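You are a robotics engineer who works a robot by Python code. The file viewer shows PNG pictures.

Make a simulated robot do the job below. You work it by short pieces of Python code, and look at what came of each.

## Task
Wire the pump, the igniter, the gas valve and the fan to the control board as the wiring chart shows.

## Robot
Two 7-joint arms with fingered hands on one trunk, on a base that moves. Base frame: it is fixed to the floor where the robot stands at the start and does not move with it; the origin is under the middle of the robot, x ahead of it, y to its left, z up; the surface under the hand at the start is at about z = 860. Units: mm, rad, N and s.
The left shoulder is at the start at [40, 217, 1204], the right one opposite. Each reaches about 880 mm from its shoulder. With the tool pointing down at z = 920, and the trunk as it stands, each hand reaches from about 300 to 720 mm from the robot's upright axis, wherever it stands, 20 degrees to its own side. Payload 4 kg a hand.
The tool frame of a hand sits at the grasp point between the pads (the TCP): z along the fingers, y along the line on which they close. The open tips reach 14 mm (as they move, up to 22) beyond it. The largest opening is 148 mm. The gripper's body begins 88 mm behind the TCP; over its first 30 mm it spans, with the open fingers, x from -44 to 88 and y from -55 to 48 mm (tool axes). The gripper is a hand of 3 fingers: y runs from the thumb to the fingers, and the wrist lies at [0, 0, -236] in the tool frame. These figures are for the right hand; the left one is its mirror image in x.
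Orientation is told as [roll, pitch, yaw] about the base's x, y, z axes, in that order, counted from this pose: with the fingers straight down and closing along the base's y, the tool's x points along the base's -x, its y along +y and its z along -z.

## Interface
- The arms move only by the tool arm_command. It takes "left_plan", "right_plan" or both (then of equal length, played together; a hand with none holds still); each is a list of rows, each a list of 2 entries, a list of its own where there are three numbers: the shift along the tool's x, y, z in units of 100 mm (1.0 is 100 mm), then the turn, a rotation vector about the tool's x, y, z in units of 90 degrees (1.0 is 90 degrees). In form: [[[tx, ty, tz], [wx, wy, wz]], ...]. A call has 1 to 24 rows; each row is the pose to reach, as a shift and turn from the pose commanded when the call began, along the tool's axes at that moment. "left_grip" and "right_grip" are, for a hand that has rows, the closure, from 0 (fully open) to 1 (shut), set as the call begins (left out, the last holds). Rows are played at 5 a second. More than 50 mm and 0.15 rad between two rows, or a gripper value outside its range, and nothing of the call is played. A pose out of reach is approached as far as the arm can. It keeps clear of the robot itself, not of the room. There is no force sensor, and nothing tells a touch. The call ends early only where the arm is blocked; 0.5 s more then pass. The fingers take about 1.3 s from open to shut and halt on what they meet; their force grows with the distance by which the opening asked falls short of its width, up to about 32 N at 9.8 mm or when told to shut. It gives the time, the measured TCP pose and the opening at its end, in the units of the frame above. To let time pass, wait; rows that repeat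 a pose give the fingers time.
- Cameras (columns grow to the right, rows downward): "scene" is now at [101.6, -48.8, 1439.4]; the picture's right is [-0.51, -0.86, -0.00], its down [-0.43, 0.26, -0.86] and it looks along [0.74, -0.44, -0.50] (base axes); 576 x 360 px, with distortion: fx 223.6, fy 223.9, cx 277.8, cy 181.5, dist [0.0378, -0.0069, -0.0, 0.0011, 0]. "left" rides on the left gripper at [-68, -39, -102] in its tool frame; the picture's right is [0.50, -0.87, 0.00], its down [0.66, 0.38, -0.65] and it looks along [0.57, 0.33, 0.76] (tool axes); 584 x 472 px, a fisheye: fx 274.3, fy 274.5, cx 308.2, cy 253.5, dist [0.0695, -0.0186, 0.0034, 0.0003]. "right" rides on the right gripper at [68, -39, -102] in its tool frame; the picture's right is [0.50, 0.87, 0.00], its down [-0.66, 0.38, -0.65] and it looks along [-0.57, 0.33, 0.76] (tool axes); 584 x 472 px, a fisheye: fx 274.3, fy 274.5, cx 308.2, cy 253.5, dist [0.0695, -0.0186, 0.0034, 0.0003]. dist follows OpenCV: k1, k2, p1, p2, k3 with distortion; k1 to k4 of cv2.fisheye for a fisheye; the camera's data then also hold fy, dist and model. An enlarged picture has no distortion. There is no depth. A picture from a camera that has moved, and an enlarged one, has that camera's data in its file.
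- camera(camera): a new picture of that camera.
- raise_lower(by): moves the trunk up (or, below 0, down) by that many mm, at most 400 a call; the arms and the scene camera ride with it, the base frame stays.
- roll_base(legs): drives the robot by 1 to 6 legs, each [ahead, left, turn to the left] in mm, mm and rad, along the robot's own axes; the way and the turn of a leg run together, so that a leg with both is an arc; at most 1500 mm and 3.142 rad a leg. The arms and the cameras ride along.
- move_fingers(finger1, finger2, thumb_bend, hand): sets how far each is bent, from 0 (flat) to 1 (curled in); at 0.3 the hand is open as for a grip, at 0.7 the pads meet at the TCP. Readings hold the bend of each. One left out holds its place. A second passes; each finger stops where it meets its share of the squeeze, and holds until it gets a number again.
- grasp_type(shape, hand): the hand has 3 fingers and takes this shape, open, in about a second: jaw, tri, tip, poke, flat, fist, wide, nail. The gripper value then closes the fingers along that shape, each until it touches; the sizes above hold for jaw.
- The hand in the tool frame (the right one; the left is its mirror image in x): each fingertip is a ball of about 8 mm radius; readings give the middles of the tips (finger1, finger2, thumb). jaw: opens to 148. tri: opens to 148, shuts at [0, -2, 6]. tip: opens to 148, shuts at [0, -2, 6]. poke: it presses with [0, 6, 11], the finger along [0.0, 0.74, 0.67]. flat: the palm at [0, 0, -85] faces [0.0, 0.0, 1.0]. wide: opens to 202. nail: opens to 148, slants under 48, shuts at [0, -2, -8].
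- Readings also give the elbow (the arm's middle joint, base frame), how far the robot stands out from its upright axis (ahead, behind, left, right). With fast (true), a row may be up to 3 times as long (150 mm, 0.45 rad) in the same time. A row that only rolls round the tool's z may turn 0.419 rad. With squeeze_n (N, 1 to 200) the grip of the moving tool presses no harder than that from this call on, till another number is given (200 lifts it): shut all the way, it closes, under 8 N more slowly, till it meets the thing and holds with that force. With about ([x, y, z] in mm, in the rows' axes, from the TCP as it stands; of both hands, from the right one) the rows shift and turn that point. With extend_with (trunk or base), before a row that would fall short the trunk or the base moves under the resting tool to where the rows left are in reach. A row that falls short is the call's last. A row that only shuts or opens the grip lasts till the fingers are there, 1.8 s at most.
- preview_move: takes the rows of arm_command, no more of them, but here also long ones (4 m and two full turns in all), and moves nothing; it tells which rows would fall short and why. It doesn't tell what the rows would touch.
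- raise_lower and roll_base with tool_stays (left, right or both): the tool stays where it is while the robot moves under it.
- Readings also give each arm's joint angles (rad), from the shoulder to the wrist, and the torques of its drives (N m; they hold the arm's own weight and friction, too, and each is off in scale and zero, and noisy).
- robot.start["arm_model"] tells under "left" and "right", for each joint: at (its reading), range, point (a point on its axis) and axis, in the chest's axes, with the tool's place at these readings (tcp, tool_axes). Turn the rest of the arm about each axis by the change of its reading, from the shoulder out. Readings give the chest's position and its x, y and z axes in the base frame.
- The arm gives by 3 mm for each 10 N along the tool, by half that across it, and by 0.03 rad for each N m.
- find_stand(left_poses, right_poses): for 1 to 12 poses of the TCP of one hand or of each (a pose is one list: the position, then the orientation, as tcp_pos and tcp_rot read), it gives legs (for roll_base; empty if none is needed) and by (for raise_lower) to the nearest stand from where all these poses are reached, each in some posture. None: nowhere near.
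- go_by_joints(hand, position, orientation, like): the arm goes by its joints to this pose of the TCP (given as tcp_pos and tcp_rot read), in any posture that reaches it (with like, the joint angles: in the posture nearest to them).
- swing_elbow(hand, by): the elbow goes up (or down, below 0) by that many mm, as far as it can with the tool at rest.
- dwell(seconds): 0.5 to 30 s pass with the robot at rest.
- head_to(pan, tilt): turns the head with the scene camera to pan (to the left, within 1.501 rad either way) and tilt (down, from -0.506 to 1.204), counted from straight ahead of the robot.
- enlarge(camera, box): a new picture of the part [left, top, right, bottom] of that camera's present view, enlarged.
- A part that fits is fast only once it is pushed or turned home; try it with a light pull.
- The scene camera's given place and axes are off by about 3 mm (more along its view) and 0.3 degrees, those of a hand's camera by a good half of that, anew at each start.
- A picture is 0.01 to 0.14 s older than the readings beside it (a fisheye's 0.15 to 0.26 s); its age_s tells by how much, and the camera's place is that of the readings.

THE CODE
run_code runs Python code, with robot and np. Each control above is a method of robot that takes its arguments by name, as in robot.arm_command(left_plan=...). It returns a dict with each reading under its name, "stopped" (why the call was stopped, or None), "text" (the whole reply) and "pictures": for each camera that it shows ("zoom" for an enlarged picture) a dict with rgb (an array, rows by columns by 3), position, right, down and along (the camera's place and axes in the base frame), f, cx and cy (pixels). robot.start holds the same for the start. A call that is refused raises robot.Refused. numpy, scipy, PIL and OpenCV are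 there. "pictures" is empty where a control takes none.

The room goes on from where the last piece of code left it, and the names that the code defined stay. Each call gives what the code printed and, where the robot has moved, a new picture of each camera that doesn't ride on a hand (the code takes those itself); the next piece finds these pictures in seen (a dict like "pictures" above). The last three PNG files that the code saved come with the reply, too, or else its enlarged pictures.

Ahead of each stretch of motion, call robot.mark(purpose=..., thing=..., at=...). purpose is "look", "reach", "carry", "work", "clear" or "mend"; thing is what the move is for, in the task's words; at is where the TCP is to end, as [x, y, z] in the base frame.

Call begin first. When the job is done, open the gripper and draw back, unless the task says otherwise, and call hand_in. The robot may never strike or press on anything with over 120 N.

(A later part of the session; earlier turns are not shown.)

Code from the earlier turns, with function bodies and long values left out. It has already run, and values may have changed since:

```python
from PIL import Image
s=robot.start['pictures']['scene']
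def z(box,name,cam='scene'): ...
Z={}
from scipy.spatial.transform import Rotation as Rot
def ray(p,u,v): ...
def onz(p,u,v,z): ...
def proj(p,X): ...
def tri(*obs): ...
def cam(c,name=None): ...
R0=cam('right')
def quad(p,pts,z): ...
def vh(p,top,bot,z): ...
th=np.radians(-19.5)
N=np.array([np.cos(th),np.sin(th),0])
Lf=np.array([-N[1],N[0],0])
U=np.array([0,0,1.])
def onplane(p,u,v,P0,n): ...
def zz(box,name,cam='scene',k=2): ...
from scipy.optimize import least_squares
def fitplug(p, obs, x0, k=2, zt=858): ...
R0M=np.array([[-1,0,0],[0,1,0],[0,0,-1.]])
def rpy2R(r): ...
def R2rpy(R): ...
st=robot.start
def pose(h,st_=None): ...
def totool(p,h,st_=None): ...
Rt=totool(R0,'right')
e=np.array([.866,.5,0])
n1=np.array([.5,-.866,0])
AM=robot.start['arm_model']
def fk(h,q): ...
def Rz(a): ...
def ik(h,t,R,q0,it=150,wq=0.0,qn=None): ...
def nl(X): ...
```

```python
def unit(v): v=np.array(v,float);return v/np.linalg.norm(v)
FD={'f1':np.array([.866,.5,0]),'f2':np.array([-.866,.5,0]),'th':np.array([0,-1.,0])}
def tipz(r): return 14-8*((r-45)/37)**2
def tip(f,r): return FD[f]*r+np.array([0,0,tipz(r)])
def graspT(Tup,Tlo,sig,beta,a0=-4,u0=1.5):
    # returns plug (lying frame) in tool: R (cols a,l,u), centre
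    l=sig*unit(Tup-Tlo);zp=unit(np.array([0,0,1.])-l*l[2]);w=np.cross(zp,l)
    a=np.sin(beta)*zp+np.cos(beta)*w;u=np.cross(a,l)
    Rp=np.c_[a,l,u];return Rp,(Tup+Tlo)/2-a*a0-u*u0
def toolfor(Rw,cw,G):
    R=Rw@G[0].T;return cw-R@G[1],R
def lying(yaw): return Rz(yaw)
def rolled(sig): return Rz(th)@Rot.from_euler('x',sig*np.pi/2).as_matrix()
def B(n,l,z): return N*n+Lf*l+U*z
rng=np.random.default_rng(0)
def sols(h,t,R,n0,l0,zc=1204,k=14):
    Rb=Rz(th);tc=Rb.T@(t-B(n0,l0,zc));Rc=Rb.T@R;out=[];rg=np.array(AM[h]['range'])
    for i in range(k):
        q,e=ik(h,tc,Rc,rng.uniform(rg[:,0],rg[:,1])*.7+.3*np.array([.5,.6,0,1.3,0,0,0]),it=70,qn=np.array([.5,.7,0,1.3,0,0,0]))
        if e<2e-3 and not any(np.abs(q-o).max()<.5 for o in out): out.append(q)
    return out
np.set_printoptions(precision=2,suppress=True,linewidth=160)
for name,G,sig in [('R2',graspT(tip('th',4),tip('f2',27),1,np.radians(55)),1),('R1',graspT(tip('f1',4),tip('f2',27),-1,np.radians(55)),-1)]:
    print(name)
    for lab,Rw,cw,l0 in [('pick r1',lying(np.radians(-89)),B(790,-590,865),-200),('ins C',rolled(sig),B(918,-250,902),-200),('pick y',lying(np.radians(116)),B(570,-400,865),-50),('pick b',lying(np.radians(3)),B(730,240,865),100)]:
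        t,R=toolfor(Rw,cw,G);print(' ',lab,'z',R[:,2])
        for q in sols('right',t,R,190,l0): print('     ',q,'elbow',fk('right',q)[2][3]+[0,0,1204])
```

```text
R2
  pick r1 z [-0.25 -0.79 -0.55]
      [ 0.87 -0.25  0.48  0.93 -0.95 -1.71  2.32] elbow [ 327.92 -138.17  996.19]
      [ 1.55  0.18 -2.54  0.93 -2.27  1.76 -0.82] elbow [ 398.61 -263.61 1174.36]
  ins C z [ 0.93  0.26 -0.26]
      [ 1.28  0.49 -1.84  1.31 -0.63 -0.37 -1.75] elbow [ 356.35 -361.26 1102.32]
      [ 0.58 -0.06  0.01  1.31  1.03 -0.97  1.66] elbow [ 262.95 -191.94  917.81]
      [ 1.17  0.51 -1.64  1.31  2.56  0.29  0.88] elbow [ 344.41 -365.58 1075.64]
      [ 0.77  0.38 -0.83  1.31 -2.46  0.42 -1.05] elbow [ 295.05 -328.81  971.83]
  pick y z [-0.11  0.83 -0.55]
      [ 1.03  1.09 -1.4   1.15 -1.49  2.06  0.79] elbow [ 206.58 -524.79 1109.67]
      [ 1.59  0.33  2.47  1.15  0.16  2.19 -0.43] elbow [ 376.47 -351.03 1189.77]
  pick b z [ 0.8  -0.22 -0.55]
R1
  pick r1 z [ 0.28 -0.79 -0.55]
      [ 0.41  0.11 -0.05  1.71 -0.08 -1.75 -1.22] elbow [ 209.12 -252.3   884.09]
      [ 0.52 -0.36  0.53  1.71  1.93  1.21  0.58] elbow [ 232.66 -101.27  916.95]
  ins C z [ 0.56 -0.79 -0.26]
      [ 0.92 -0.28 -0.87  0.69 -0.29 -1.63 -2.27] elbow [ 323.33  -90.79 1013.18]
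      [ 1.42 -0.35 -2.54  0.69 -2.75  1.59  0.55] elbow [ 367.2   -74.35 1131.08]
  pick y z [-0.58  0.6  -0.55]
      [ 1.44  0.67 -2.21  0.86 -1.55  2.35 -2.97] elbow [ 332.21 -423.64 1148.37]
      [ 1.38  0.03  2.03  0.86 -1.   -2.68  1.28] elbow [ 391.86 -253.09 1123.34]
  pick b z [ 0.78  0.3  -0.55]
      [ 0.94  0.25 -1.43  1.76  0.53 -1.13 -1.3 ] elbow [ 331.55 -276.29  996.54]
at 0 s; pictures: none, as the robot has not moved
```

```python
for uv,zz_ in [((560,305),800),((560,305),480),((450,360),650),((540,322),650)]: print('chair',nl(onz(s,*uv,zz_)))
def upd(r):
    global st
    st=r
    if r.get('stopped'): print('STOPPED',r['stopped'])
    return r
def drive(n,l,**kw):
    x,y,hd=st['robot x, y, heading'];d=B(n,l,0)-[x,y,0];dth=th-hd
    v=Rz(-hd-dth/2)@d/np.sinc(dth/2/np.pi)
    r=upd(robot.roll_base(legs=[[float(v[0]),float(v[1]),float(dth)]],**kw));x,y,hd=st['robot x, y, heading'];print('base',nl(np.array([x,y,0])),np.degrees(hd));return r
robot.mark(purpose='reach',thing='red lead',at=[440,-640,1400])
drive(180,-170)
robot.mark(purpose='look',thing='control board')
r=upd(robot.head_to(pan=-0.15,tilt=0.72));print(r['text'])
```

```text
chair [ 346.65 -876.73  800.  ]
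chair [  464.05 -1309.46   480.  ]
chair [ 329.33 -566.43  650.  ]
chair [ 368.19 -944.57  650.  ]
base [ 183.83 -165.64    0.  ] -19.079494577856416
time_s: 4.0
left_tcp_pos: [395.0, -362.2, 1431.2]
left_tcp_rot: [0.002, 0.002, -0.336]
left_opening: 147.9
left_shape: jaw
left_bend: [0.3, 0.3, 0.3]
left_fingertips: [[-70.6, 41.9, 6.1], [71.8, 41.1, 5.6], [0.3, -82.1, 6.1]]
left_joint angles: [2.691, -0.024, -1.726, 1.002, -1.588, 2.646, -1.487]
left_joint torques: [9.64, 5.94, 2.52, -4.04, 0.02, -0.02, 0.12]
left_elbow: [364.1, -116.2, 1531.3]
right_tcp_pos: [283.1, -713.2, 1404.8]
right_tcp_rot: [0.004, 0.002, -0.338]
right_opening: 147.9
right_shape: jaw
right_bend: [0.3, 0.3, 0.3]
right_fingertips: [[71.4, 41.1, 5.2], [-71.2, 40.9, 6.0], [0.2, -81.9, 6.2]]
right_joint angles: [-0.002, 2.562, 0.281, 1.281, -1.646, 2.573, 0.602]
right_joint torques: [7.0, 8.73, 4.02, -2.98, 0.04, 0.11, 0.1]
right_elbow: [48.1, -628.0, 1513.6]
trunk travel left (down, up): [-375.0, 131.0]
robot x, y, heading: [118.0, -217.5, -0.333]
stands out: [406.0, 276.0, 276.0, 502.0]
chest position: [117.7, -221.7, 1203.5]
chest axes: [[0.9438, -0.3306, -0.0028], [0.3306, 0.9438, 0.0018], [0.002, -0.0026, 1.0]]
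head pan, tilt: [-0.152, 0.721]
at 4 s; pictures: scene
```

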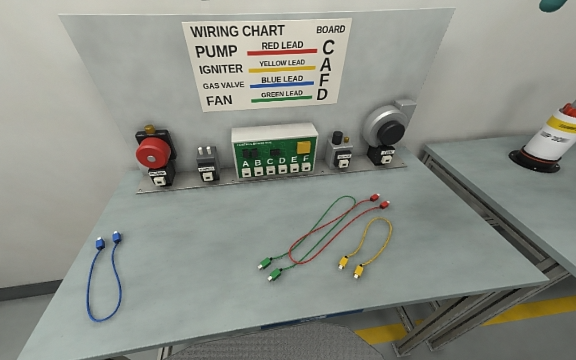

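```python
S1=seen['scene'];print({k:v for k,v in S1.items() if k!='rgb'})
zz([236,150,318,186],'brd1');zz([140,150,226,196],'pi1');zz([328,135,404,178],'gf1');
```

```text
{'position': array([ 211.7, -268.5, 1422.3]), 'right': array([-0.47, -0.88, -0.  ]), 'down': array([-0.58,  0.31, -0.75]), 'along': array([ 0.66, -0.35, -0.66]), 'f': 223.6, 'cx': 277.8, 'cy': 181.5, 'fy': 223.9, 'dist': array([ 0.04, -0.01, -0.  ,  0.  ,  0.  ]), 'model': 'radial', 'age_s': 0.098}
at 4 s; pictures: brd1.png, pi1.png, gf1.png
```

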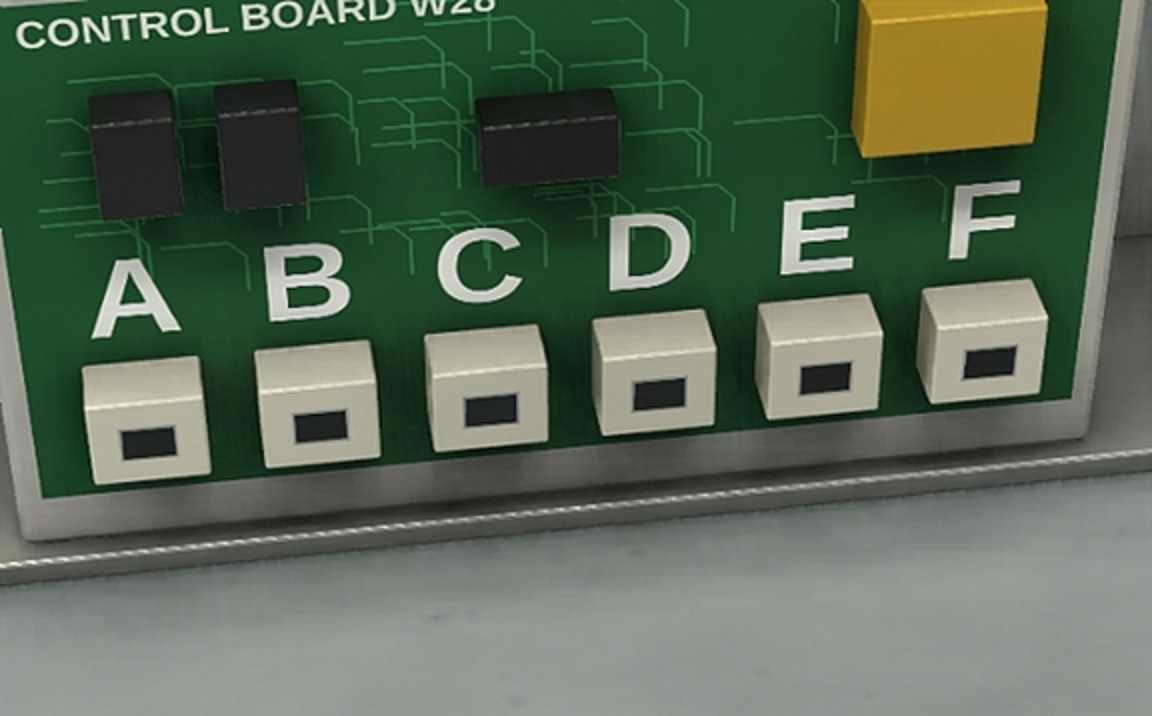

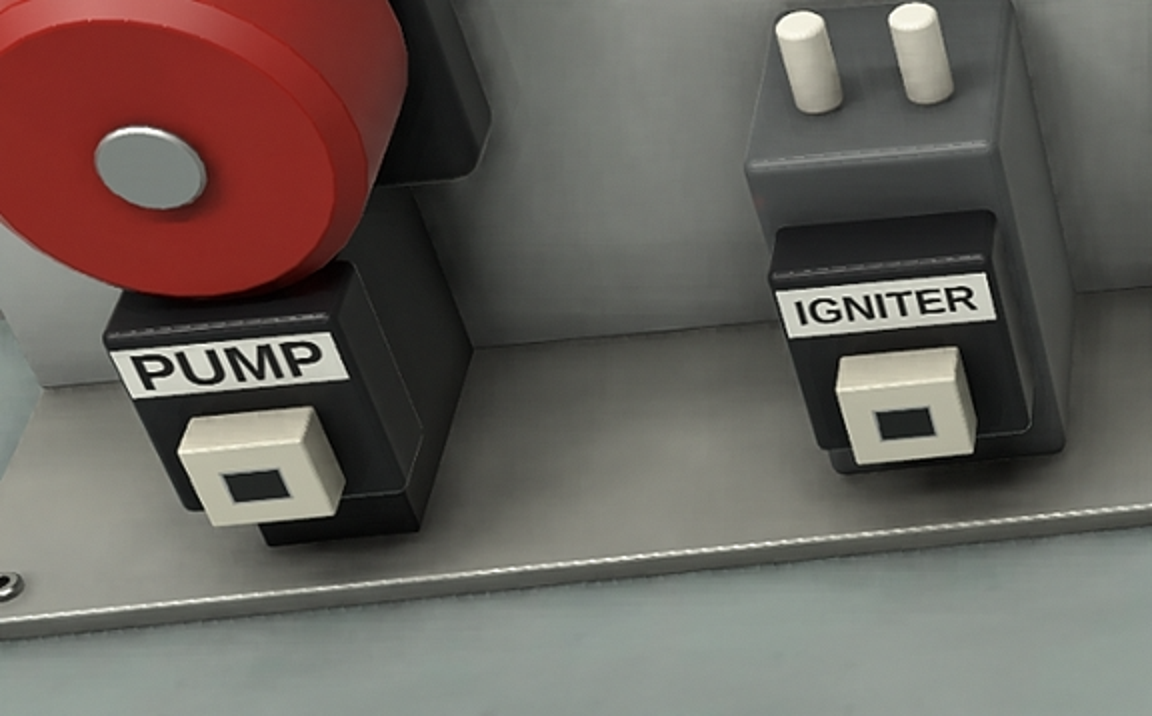

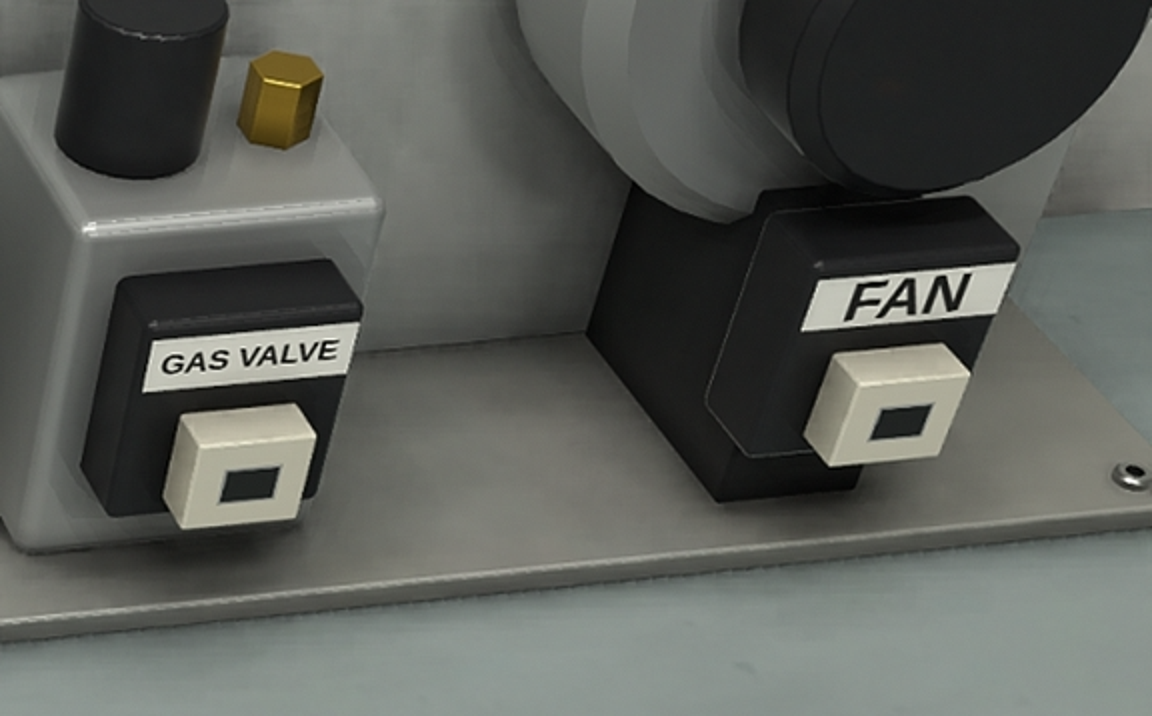

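```python
def h2(u,v,k=2): return ((u-(k-1)/2)/k,(v-(k-1)/2)/k)
o1={'A':('brd1',148,443),'B':('brd1',321,427),'C':('brd1',491,410),'D':('brd1',659,395),'E':('brd1',825,378),'F':('brd1',989,363),'pump':('pi1',255,486),'ign':('pi1',904,424),'gas':('gf1',248,485),'fan':('gf1',900,423)}
o0={'A':('board',164,285),'B':('board',219,279),'C':('board',273,273),'D':('board',326,268),'E':('board',378,262),'F':('board',429,256),'pump':('pi',181,246),'ign':('pi',461,216),'gas':('gf',172,238),'fan':('gf',409,212)}
for k in o1:
    a=o1[k];b=o0[k];X,e=tri((Z[a[0]],*h2(a[1],a[2])),(Z[b[0]],b[1],b[2]));print(k,nl(X),e,nl(onz(Z[a[0]],*h2(a[1],a[2]),903)))
zz([362,188,398,212],'r1s')
R1=cam('right')
print(proj(R1,[B(790,-590,865),B(754,-606,865)]))
```

```text
A [ 920.13 -162.02  908.69] [0.6, 0.6] [ 927.91 -161.5   903.  ]
B [ 919.08 -206.39  909.43] [0.6, 0.6] [ 927.76 -206.41  903.  ]
C [ 918.32 -250.49  910.21] [0.7, 0.7] [ 928.15 -251.13  903.  ]
D [ 918.6  -294.71  909.5 ] [0.9, 0.9] [ 927.79 -295.76  903.  ]
E [ 919.06 -338.89  909.56] [0.9, 0.9] [ 928.33 -340.54  903.  ]
F [ 918.34 -382.57  910.26] [0.7, 0.7] [ 928.13 -385.16  903.  ]
pump [915.08 132.69 912.1 ] [0.6, 0.6] [927.08 138.82 903.  ]
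ign [915.78 -26.96 911.6 ] [0.7, 0.7] [927.33 -23.87 903.  ]
gas [ 919.64 -528.09  909.51] [0.5, 0.5] [ 928.15 -532.3   903.  ]
fan [ 922.09 -700.21  907.95] [0.2, 0.2] [ 928.31 -705.11  903.  ]
[[248.46 183.91]
 [248.34 170.09]]
at 4 s; pictures: r1s.png, right.png
```

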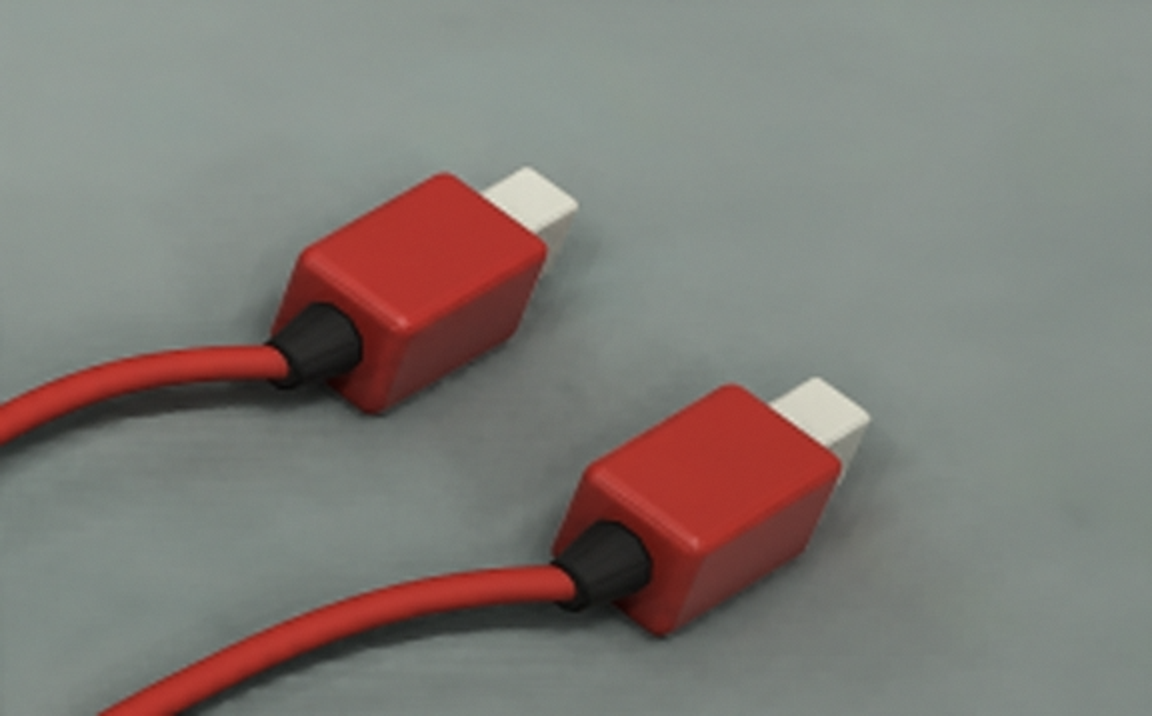

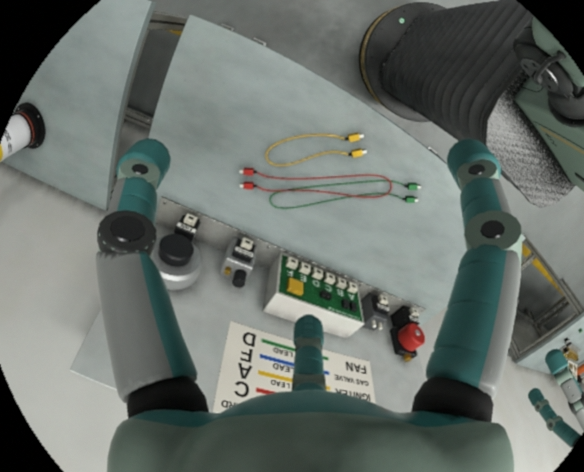

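```python
def chest(): return np.array(st['chest position'],float),np.array(st['chest axes'],float).T
def ikfix(h,t,R,q0,j,val,it=40):
    q=np.array(q0,float);q[j]=val
    for i in range(it):
        p,Rc,pts,axs=fk(h,q)
        e=np.r_[(t-p)/300,Rot.from_matrix(R@Rc.T).as_rotvec()]
        if np.linalg.norm(e)<2e-4:break
        J=np.c_[np.cross(axs,p-pts)/300,axs].T;J[:,j]=0
        dq=J.T@np.linalg.solve(J@J.T+1e-4*np.eye(6),e);n=np.abs(dq).max()
        q+=dq*min(1,.4/n)
    return (q+np.pi)%(2*np.pi)-np.pi,np.linalg.norm(e)
def table(h,t,R,n0=None,l0=None,zc=1204,j3s=(0,-.4,-.8,-1.2,-1.6,-2.0),show=True):
    if n0 is None: c,Rb=chest()
    else: c,Rb=B(n0,l0,zc),Rz(th)
    tc=Rb.T@(t-c);Rc=Rb.T@R;rg=np.array(AM[h]['range']);res=[]
    for j3 in j3s:
        out=[]
        for k in range(8):
            q,e=ikfix(h,tc,Rc,[.9,.5,j3,1.2,rng.uniform(-3,3),(-1)**k*1.3,rng.uniform(-3,3)],2,j3)
            if e<1e-3 and q[3]>0 and abs(q[1])<1.57 and not any(np.abs(q-o).max()<.1 for o in out): out.append(q)
        for q in sorted(out,key=lambda q:q[5]):
            m=np.minimum(q-rg[:,0],rg[:,1]-q).min();el=Rb@fk(h,q)[2][3]+c;res.append((q,m,el))
            if show: print('   ',q,'margin %.2f'%m,'elbow',nl(el).round())
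    return res
G=graspT(tip('th',4),tip('f2',27),1,np.radians(55))
print('pick r1');table('right',*toolfor(lying(np.radians(-89)),B(790,-590,865),G))
print('ins C');table('right',*toolfor(rolled(1),B(912,-250,903),G));
```

```text
pick r1
    [ 0.84  0.    0.    0.9  -0.32 -2.01  2.53] margin 0.40 elbow [ 515. -384.  983.]
    [ 0.84  0.    0.    0.9   1.49  2.01 -1.94] margin 0.40 elbow [ 515. -384.  983.]
    [ 0.87  0.16 -0.4   0.9   0.21 -2.24  2.82] margin 0.19 elbow [ 518. -430.  993.]
    [ 0.87  0.16 -0.4   0.9   1.75  2.24 -1.93] margin 0.56 elbow [ 518. -430.  993.]
    [ 0.96  0.29 -0.8   0.9   0.71 -2.37  3.1 ] margin -0.10 elbow [ 527. -466. 1018.]
    [ 0.96  0.29 -0.8   0.9   2.07  2.37 -1.82] margin 0.49 elbow [ 527. -466. 1018.]
    [ 1.09  0.37 -1.2   0.9   1.1  -2.37 -2.99] margin 0.01 elbow [ 539. -488. 1052.]
    [ 1.09  0.37 -1.2   0.9   2.47  2.37 -1.62] margin 0.40 elbow [ 539. -488. 1053.]
    [ 1.24  0.39 -1.6   0.9   1.38 -2.24 -2.9 ] margin 0.10 elbow [ 553. -494. 1091.]
    [ 1.24  0.39 -1.6   0.9   2.92  2.24 -1.37] margin -0.05 elbow [ 553. -494. 1091.]
    [ 1.39  0.36 -2.    0.9   1.61 -2.05 -2.88] margin 0.12 elbow [ 566. -486. 1128.]
    [ 1.39  0.36 -2.    0.9  -2.9   2.05 -1.11] margin -0.04 elbow [ 566. -486. 1129.]
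ins C
    [ 0.58  0.01  0.    1.33  1.1  -0.99  1.67] margin 0.41 elbow [ 448. -387.  915.]
    [ 0.58  0.01  0.    1.33 -2.57  0.99 -2.  ] margin 0.29 elbow [ 448. -387.  915.]
    [ 0.63  0.25 -0.4   1.33  1.13 -0.7   1.89] margin 0.65 elbow [ 455. -463.  932.]
    [ 0.63  0.25 -0.4   1.33 -2.37  0.7  -1.61] margin 0.49 elbow [ 455. -463.  932.]
    [ 0.76  0.44 -0.8   1.33  1.03 -0.42  2.19] margin 0.81 elbow [ 473. -518.  973.]
    [ 0.76  0.44 -0.8   1.33 -2.33  0.42 -1.17] margin 0.53 elbow [ 473. -518.  973.]
    [ 0.95  0.54 -1.2   1.33  0.55 -0.22  2.85] margin 0.15 elbow [ 495. -548. 1023.]
    [ 0.95  0.54 -1.2   1.33 -2.71  0.22 -0.4 ] margin 0.16 elbow [ 495. -548. 1023.]
    [ 1.16  0.57 -1.6   1.33 -0.49 -0.23 -2.12] margin 0.88 elbow [ 519. -556. 1075.]
    [ 1.16  0.57 -1.6   1.33  2.54  0.23  0.91] margin 0.33 elbow [ 519. -556. 1075.]
    [ 1.37  0.53 -2.    1.33 -0.81 -0.42 -1.43] margin 0.57 elbow [ 542. -545. 1126.]
    [ 1.37  0.53 -2.    1.33  2.12  0.42  1.5 ] margin 0.57 elbow [ 542. -545. 1126.]
at 4 s; pictures: none, as the robot has not moved
```

```python
robot.mark(purpose='reach',thing='red lead plug',at=[549,-820,870])
r=upd(robot.move_fingers(finger1=0.62,finger2=0.54,thumb_bend=0.72,hand='right'))
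print(st['right_bend'],st['right_fingertips'],st['right_opening'])
R2=cam('right')
```

```text
[0.62, 0.54, 0.72] [[20.0, 12.8, 6.1], [-32.7, 18.9, 6.4], [0.4, -4.7, 4.0]] 10.9
at 6 s; pictures: scene, right.png
```

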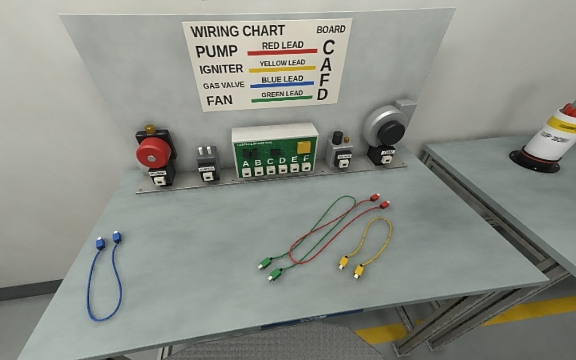

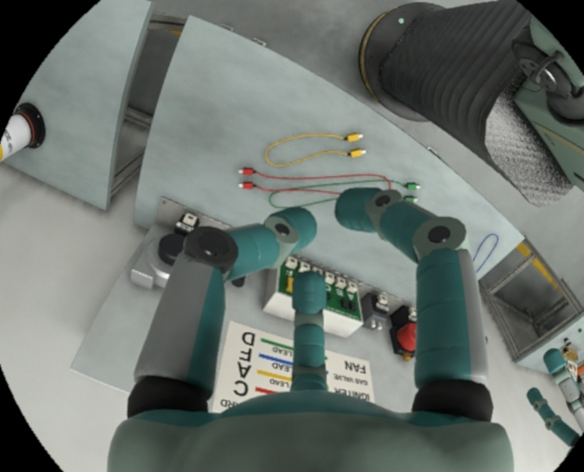

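```python
Rt=totool(R2,'right')
for n,uv,off in [('big',(211,246),11),('small',(283,231),9)]:
    print('thumb',n,onplane(Rt,*uv,np.array([off,0,0.]),np.array([1.,0,0])))
e=np.array([.866,.5,0]);n1=np.array([.5,-.866,0])
for n,uv,off in [('big',(440,234),11),('small',(383,200),9)]:
    X=onplane(Rt,*uv,n1*off,n1);print('f1',n,X@e,X[2])
T=np.array(st['right_fingertips'])
p=zz([170,140,470,330],'fz','right',2)
from PIL import ImageDraw
def sphere_pts(p,c,r,n=48):
    d=unit(c-p['position']);a=unit(np.cross(d,[.3,.5,.8]));b=np.cross(d,a);t=np.linspace(0,2*np.pi,n)
    return c+r*(np.outer(np.cos(t),a)+np.outer(np.sin(t),b))
def overlay(p,lines,name,k=2):
    im=Image.fromarray(p['rgb']);im=im.resize((im.width*k,im.height*k),Image.BICUBIC);d=ImageDraw.Draw(im)
    for L,col in lines:
        uv=proj(p,np.array(L))*k+(k-1)/2;d.line([tuple(x) for x in uv],fill=col,width=1)
    im.save(name+'.png')
pt=totool(p,'right');overlay(pt,[(sphere_pts(pt,c,8),'red') for c in T],'fz')
```

```text
thumb big [ 11.   -38.33 -43.92]
thumb small [  9.   -16.06 -19.33]
f1 big 48.927008415369315 -44.95585423176185
f1 small 37.66157018388077 -14.102034079717782
at 6 s; pictures: fz.png
```

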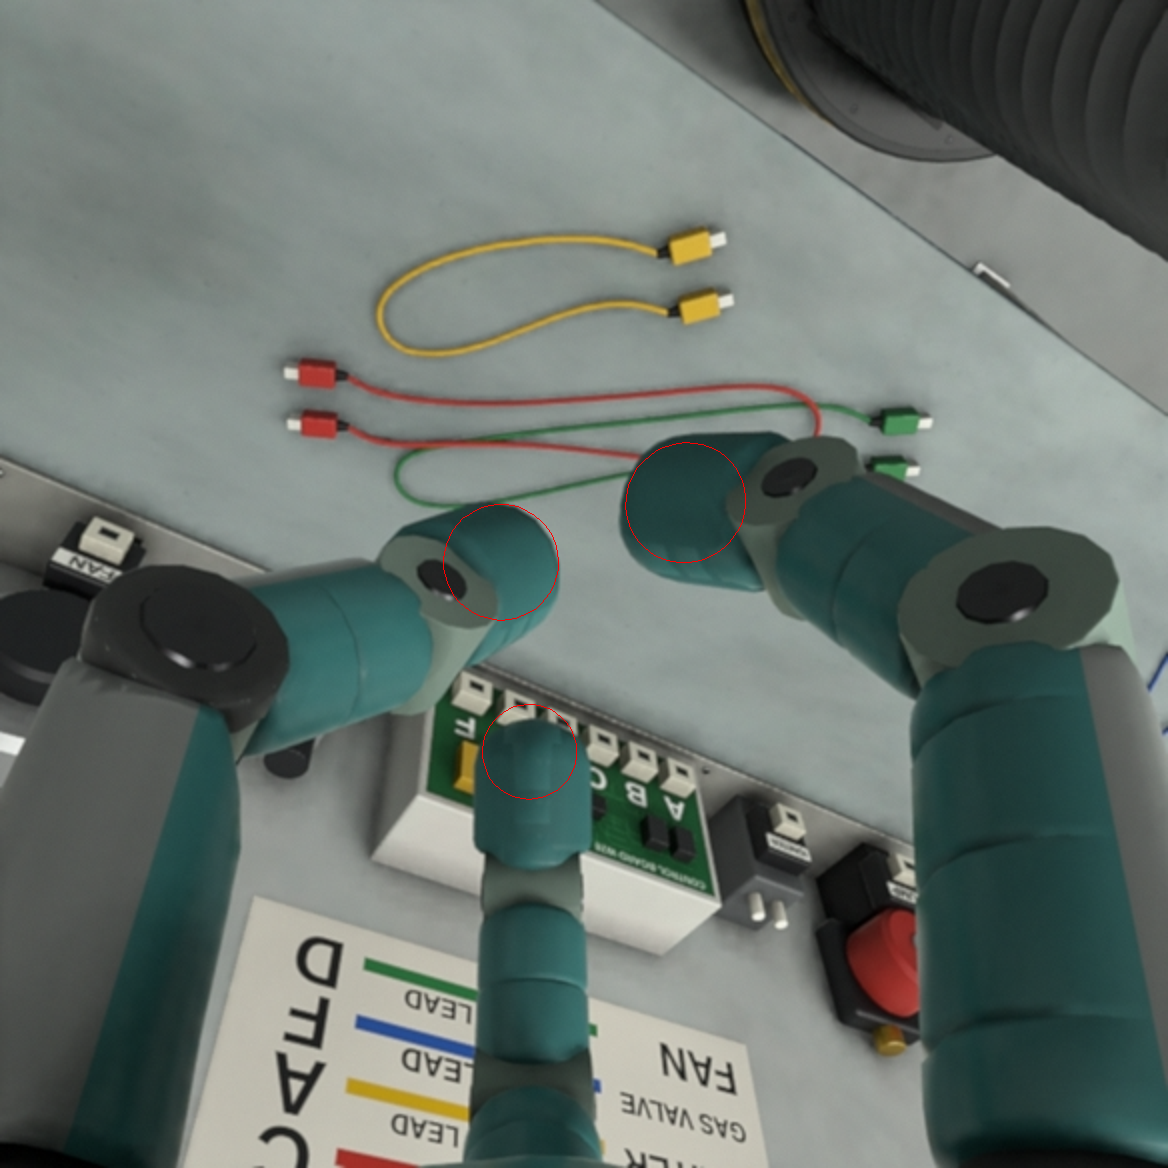

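```python
r=upd(robot.move_fingers(finger1=0.56,thumb_bend=0.775,hand='right'))
print(st['right_bend'],st['right_fingertips'],st['right_opening'])
T=np.array(st['right_fingertips'])
p=zz([170,140,470,330],'fz2','right',2)
pt=totool(p,'right');overlay(pt,[(sphere_pts(pt,c,8),'red') for c in T],'fz2')
```

```text
[0.56, 0.54, 0.82] [[29.0, 16.9, 6.1], [-32.7, 18.9, 6.4], [-0.4, 8.3, -8.3]] 18.3
at 8 s; pictures: scene, fz2.png
```

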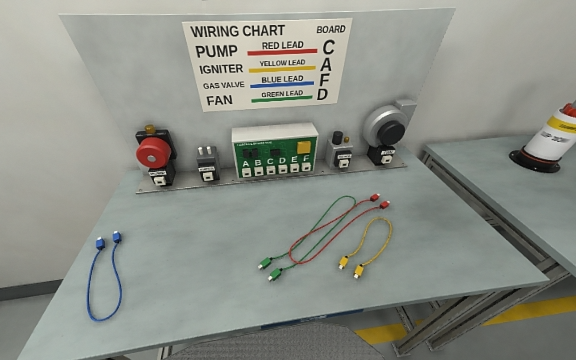

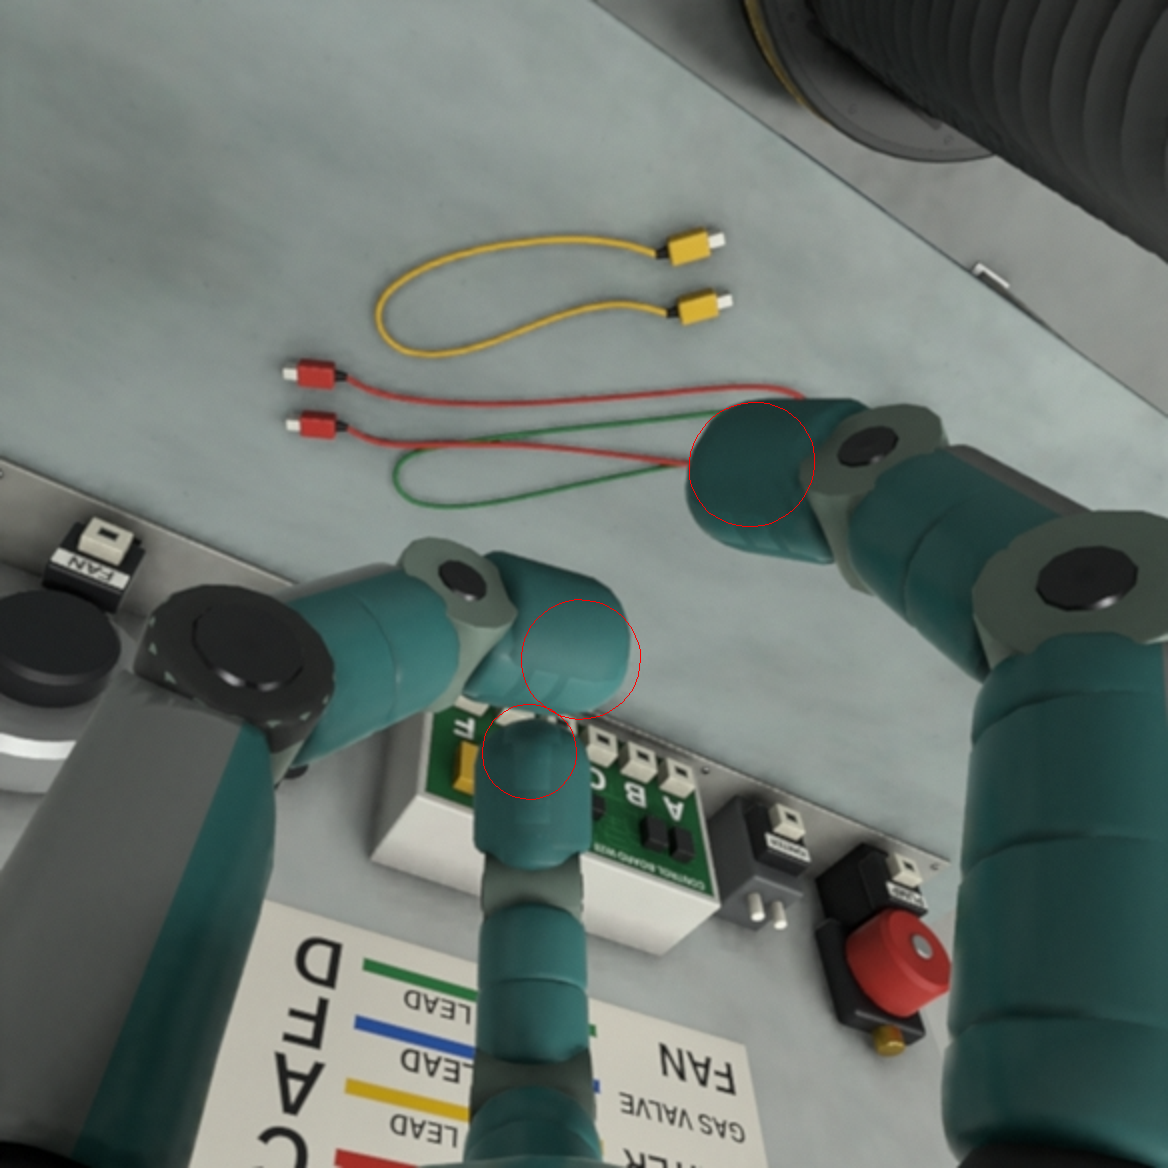

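```python
print(st['text'])
for nm,thb,f1b in [('fz',[(198,624),(441,580)],[(1002,591),(790,477)]),('fz2',[(247,648),(463,580)],[(1087,578),(867,445)])]:
    pt=totool(Z[nm],'right')
    for uv,off in zip(thb,(10.5,9)): print(nm,'thumb',onplane(pt,*h2(*uv),np.array([off,0,0.]),np.array([1.,0,0])))
    for uv,off in zip(f1b,(10.5,9)):
        X=onplane(pt,*h2(*uv),n1*off,n1);print(nm,'f1',X@e,X[2])
p=zz([170,140,470,330],'fz3','right',2)
print(np.abs(Z['fz3']['rgb'].astype(int)-Z['fz2']['rgb']).mean())
```

```text
time_s: 7.6
left_tcp_pos: [395.1, -362.1, 1431.2]
left_tcp_rot: [0.002, 0.002, -0.336]
left_opening: 147.9
left_shape: jaw
left_bend: [0.3, 0.3, 0.3]
left_fingertips: [[-70.6, 41.9, 6.1], [71.8, 41.1, 5.6], [0.3, -82.1, 6.1]]
left_joint angles: [2.691, -0.024, -1.726, 1.002, -1.588, 2.646, -1.487]
left_joint torques: [9.08, 5.48, 2.23, -3.99, 0.01, 0.02, 0.09]
left_elbow: [364.1, -116.2, 1531.3]
right_tcp_pos: [281.8, -711.8, 1407.2]
right_tcp_rot: [0.004, 0.002, -0.338]
right_opening: 18.3
right_shape: fingers
right_bend: [0.56, 0.54, 0.82]
right_fingertips: [[29.0, 16.9, 6.1], [-32.7, 18.9, 6.4], [-0.4, 8.3, -8.3]]
right_joint angles: [0.003, 2.567, 0.279, 1.283, -1.646, 2.578, 0.599]
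right_joint torques: [6.4, 8.43, 3.68, -3.12, 0.02, 0.09, 0.06]
right_elbow: [45.6, -624.8, 1515.9]
trunk travel left (down, up): [-375.0, 131.0]
robot x, y, heading: [118.0, -217.5, -0.333]
stands out: [406.0, 276.0, 276.0, 484.0]
chest position: [117.8, -221.5, 1203.5]
chest axes: [[0.9438, -0.3306, -0.0028], [0.3306, 0.9438, 0.0017], [0.002, -0.0025, 1.0]]
head pan, tilt: [-0.152, 0.721]
fz thumb [ 10.5  -38.03 -41.74]
fz thumb [  9.   -16.42 -18.66]
fz f1 48.845829489621956 -44.423224560302636
fz f1 37.61807600759231 -14.571159245014499
fz2 thumb [ 10.5  -33.61 -42.14]
fz2 thumb [  9.   -13.75 -16.69]
fz2 f1 54.250779074584834 -46.33533656863393
fz2 f1 45.85753126092193 -15.101496303596946
2.034169364170889
at 8 s; pictures: fz3.png
```

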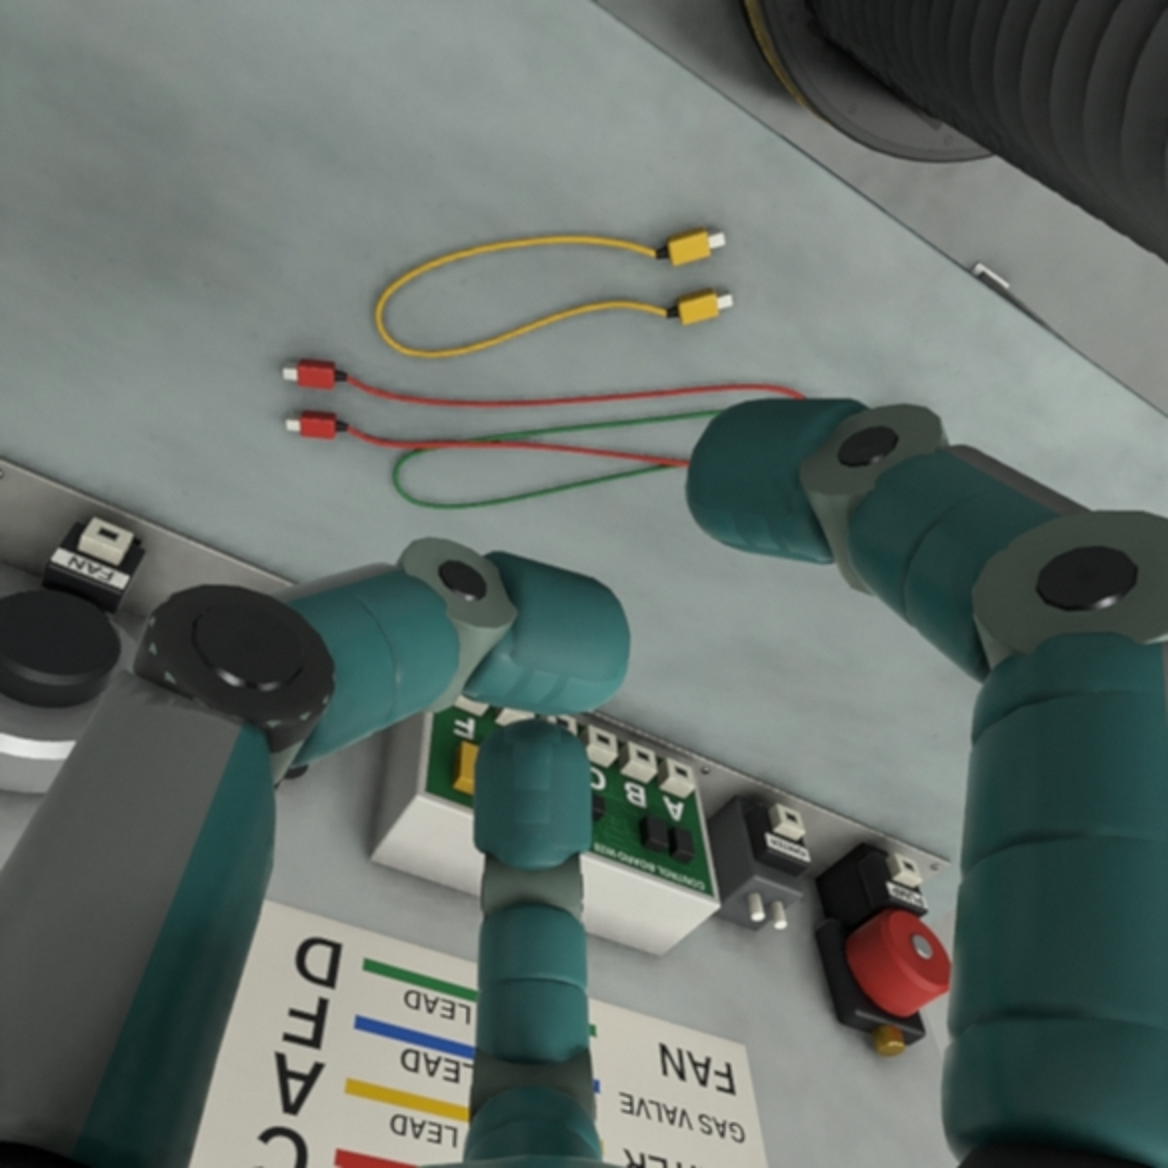

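```python
r=upd(robot.move_fingers(thumb_bend=0.74,hand='right'))
print(st['time_s'],st['right_bend'],st['right_fingertips'],st['right_opening'])
T=np.array(st['right_fingertips'])
p=zz([170,140,470,330],'fz4','right',2)
pt=totool(p,'right');overlay(pt,[(sphere_pts(pt,c,8),'red') for c in T],'fz4')
```

```text
9.0 [0.56, 0.54, 0.8] [[29.0, 16.9, 6.1], [-32.7, 18.9, 6.4], [0.0, 2.7, -3.5]] 18.3
at 9 s; pictures: scene, fz4.png
```

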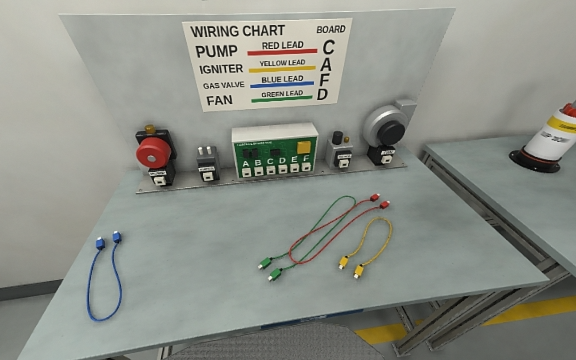

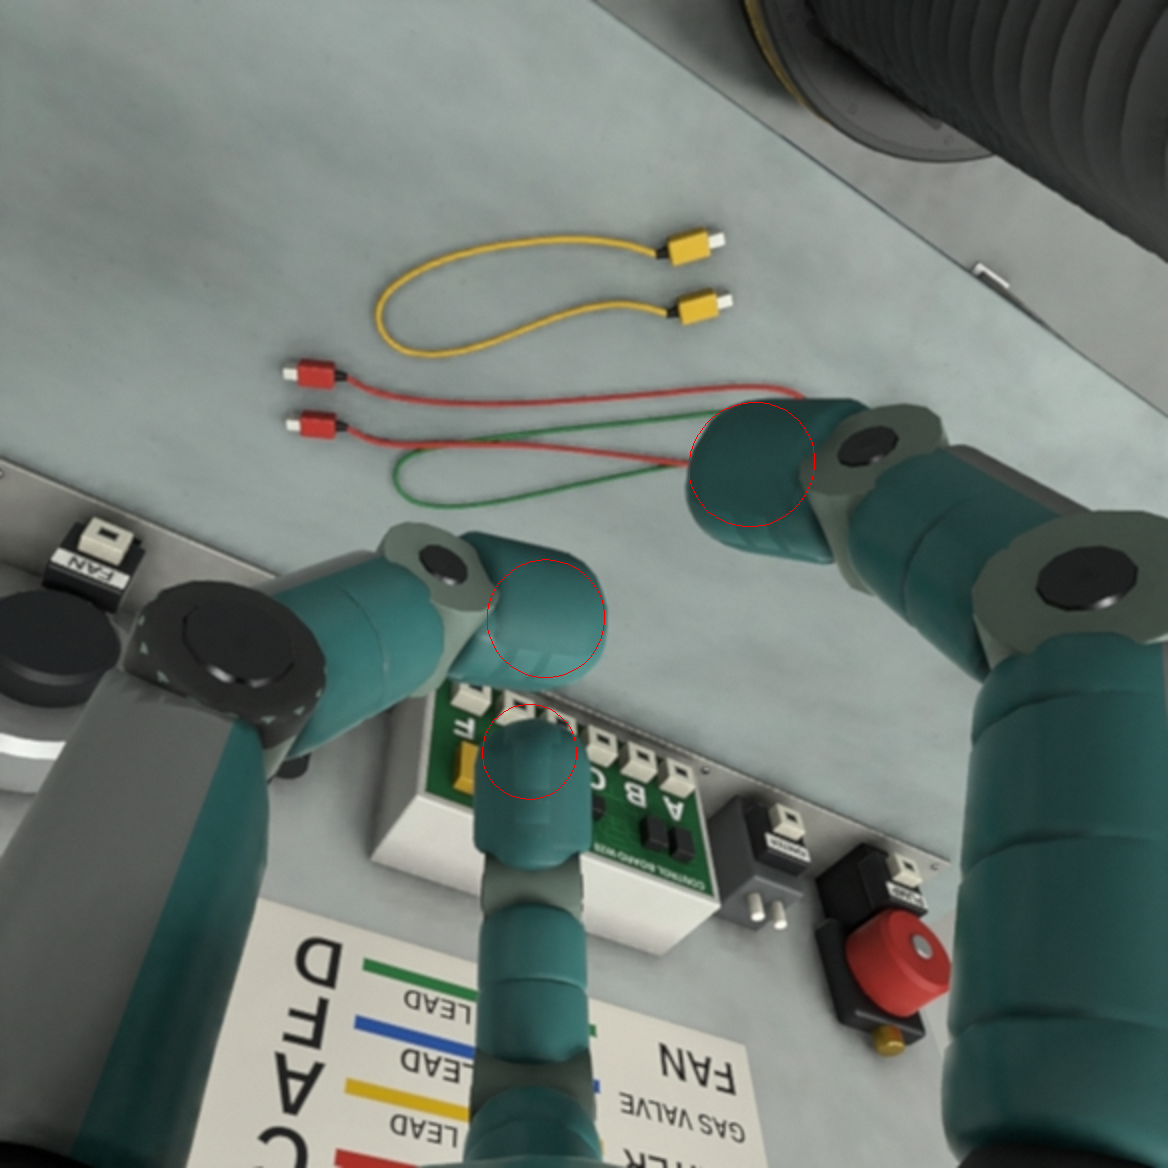

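```python
for uv,off in zip([(238,644),(443,564)],(10.5,9)): print('thumb',onplane(pt,*h2(*uv),np.array([off,0,0.]),np.array([1.,0,0])))
def fjoints(r): # fingers on the flat path: (r,z) of base,PIP,DIP,tip
    rr=[8,23.7,33.6,82]
    return [(35,-97),(np.interp(r,rr,[42,48.8,54.2,61.6]),np.interp(r,rr,[-43,-44.5,-46,-51])),(np.interp(r,rr,[24,37.6,45.9,73.2]),np.interp(r,rr,[-13.5,-14.5,-15,-20.3])),(r,6)]
def tjoints(r): # curled thumb by tip r
    rr=[-8.3,-2.7,1.0]
    return [(35,-97),(np.interp(r,rr,[33.6,34.5,35.2]),-42),(np.interp(r,rr,[13.75,15.8,17.2]),np.interp(r,rr,[-16.7,-15.5,-15])),(r,np.interp(r,rr,[-8.3,-3.5,-0.3]))]
def handpts(rth,r2,r1):
    out={}
    for f,J in(('th',tjoints(rth)),('f2',fjoints(r2)),('f1',fjoints(r1))):
        d=FD[f];sd=np.array([-d[1],d[0],0])
        for nm,(r,z_),rad,hw in zip(('base','pip','dip','tip'),J,(12,10,8,8),(2,6,4,0)):
            for s_ in((-1,1) if hw else (0,)): out[f+nm+str(s_)]=(d*r+[0,0,z_]+sd*hw*s_,rad)
    for a_ in np.arange(0,360,30):
        x,y=np.cos(np.radians(a_)),np.sin(np.radians(a_));out['body%d'%a_]=(np.array([np.clip(x*52,-44,88),np.clip(y*55,-55,48),-88]),0)
    out['cam']=(np.array([68,-39,-102.]),24)
    return out
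def r2for(Tup,W=31.3):
    from scipy.optimize import brentq
    return brentq(lambda r:np.linalg.norm(FD['f2']*r+[0,0,6]-Tup)-W,12,60)
for rth in(1.0,-0.8,-2.7):
  Tup=FD['th']*rth+[0,0,tjoints(rth)[3][1]];r2=r2for(Tup);Tlo=FD['f2']*r2+[0,0,6]
  for beta in(30,35,40,45):
    for r1 in(18,26):
        Gx=graspT(Tup,Tlo,1,np.radians(beta),a0=-5,u0=2.5);H=handpts(rth,r2,r1)
        P={k:(Gx[0].T@(v[0]-Gx[1]),v[1]) for k,v in H.items()}
        pk=min((c[2]+7.25-r,k) for k,(c,r) in P.items() if k not in('thtip0','f2tip0'))
        it=min((c[1]+45-r,k) for k,(c,r) in P.items())
        fw=min((26.5-c[0]-r,k) for k,(c,r) in P.items())
        hs=min((np.hypot(max(12.5-c[0],0),max(abs(c[1])-13,0))-r,k) for k,(c,r) in P.items())
        print(rth,'tilt %.0f'%np.degrees(np.arcsin((6-Tup[2])/31.3)),'beta',beta,'r1',r1,'| pick %.1f %s | ins table %.1f %s | face %.1f %s | housings %.1f %s'%(*pk,*it,*fw,*hs))
```

```text
thumb [ 10.5  -34.41 -42.09]
thumb [  9.   -16.38 -15.4 ]
1.0 tilt 12 beta 30 r1 18 | pick 3.3 f1tip0 | ins table 7.8 f2pip-1 | face 1.9 f1dip1 | housings 1.2 f1tip0
1.0 tilt 12 beta 30 r1 26 | pick 5.4 thdip-1 | ins table 7.8 f2pip-1 | face -3.5 f1dip1 | housings 5.0 f1tip0
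1.0 tilt 12 beta 35 r1 18 | pick 3.6 thdip-1 | ins table 7.8 f2pip-1 | face 4.2 f1dip1 | housings 1.2 f1tip0
1.0 tilt 12 beta 35 r1 26 | pick 3.6 thdip-1 | ins table 7.8 f2pip-1 | face -0.9 f1dip1 | housings 5.0 f1tip0
1.0 tilt 12 beta 40 r1 18 | pick 1.8 thdip-1 | ins table 7.8 f2pip-1 | face 5.7 f1tip0 | housings 1.2 f1tip0
1.0 tilt 12 beta 40 r1 26 | pick 1.8 thdip-1 | ins table 7.8 f2pip-1 | face -0.2 f1tip0 | housings 5.0 f1tip0
1.0 tilt 12 beta 45 r1 18 | pick -0.0 thdip-1 | ins table 7.8 f2pip-1 | face 6.2 f1tip0 | housings 1.3 f1tip0
1.0 tilt 12 beta 45 r1 26 | pick -0.0 thdip-1 | ins table 7.8 f2pip-1 | face 0.7 f1tip0 | housings 5.0 f1tip0
-0.8 tilt 15 beta 30 r1 18 | pick 0.4 f1tip0 | ins table 10.9 f2pip1 | face 2.3 f1dip1 | housings 2.1 f1tip0
-0.8 tilt 15 beta 30 r1 26 | pick 2.9 f1tip0 | ins table 10.9 f2pip1 | face -3.0 f1dip1 | housings 6.1 f1tip0
-0.8 tilt 15 beta 35 r1 18 | pick 1.6 thdip-1 | ins table 10.9 f2pip1 | face 4.3 f1dip1 | housings 2.1 f1tip0
-0.8 tilt 15 beta 35 r1 26 | pick 1.6 thdip-1 | ins table 10.9 f2pip1 | face -0.7 f1dip1 | housings 6.1 f1tip0
-0.8 tilt 15 beta 40 r1 18 | pick -0.2 thdip-1 | ins table 10.9 f2pip1 | face 5.8 f1tip0 | housings 2.1 f1tip0
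-0.8 tilt 15 beta 40 r1 26 | pick -0.2 thdip-1 | ins table 10.9 f2pip1 | face -0.1 f1tip0 | housings 6.1 f1tip0
-0.8 tilt 15 beta 45 r1 18 | pick -2.0 thdip-1 | ins table 10.9 f2pip1 | face 6.0 f1tip0 | housings 2.1 f1tip0
-0.8 tilt 15 beta 45 r1 26 | pick -2.0 thdip-1 | ins table 10.9 f2pip1 | face 0.4 f1tip0 | housings 6.1 f1tip0
-2.7 tilt 18 beta 30 r1 18 | pick -2.9 f1tip0 | ins table 13.9 f2pip1 | face 2.9 f1dip1 | housings 2.6 f1tip0
-2.7 tilt 18 beta 30 r1 26 | pick -0.8 f1tip0 | ins table 13.9 f2pip1 | face -2.3 f1dip1 | housings 6.9 f1tip0
-2.7 tilt 18 beta 35 r1 18 | pick -1.4 f1tip0 | ins table 13.9 f2pip1 | face 4.6 f1dip1 | housings 2.6 f1tip0
-2.7 tilt 18 beta 35 r1 26 | pick -0.5 thdip-1 | ins table 13.9 f2pip1 | face -0.5 f1dip1 | housings 6.9 f1tip0
-2.7 tilt 18 beta 40 r1 18 | pick -2.3 thdip-1 | ins table 13.9 f2pip1 | face 6.0 f1tip0 | housings 2.6 f1tip0
-2.7 tilt 18 beta 40 r1 26 | pick -2.3 thdip-1 | ins table 13.9 f2pip1 | face 0.0 f1tip0 | housings 6.9 f1tip0
-2.7 tilt 18 beta 45 r1 18 | pick -4.1 thdip-1 | ins table 13.9 f2pip1 | face 5.9 f1tip0 | housings 2.6 f1tip0
-2.7 tilt 18 beta 45 r1 26 | pick -4.1 thdip-1 | ins table 13.9 f2pip1 | face 0.3 f1tip0 | housings 6.9 f1tip0
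at 9 s; pictures: none, as the robot has not moved
```

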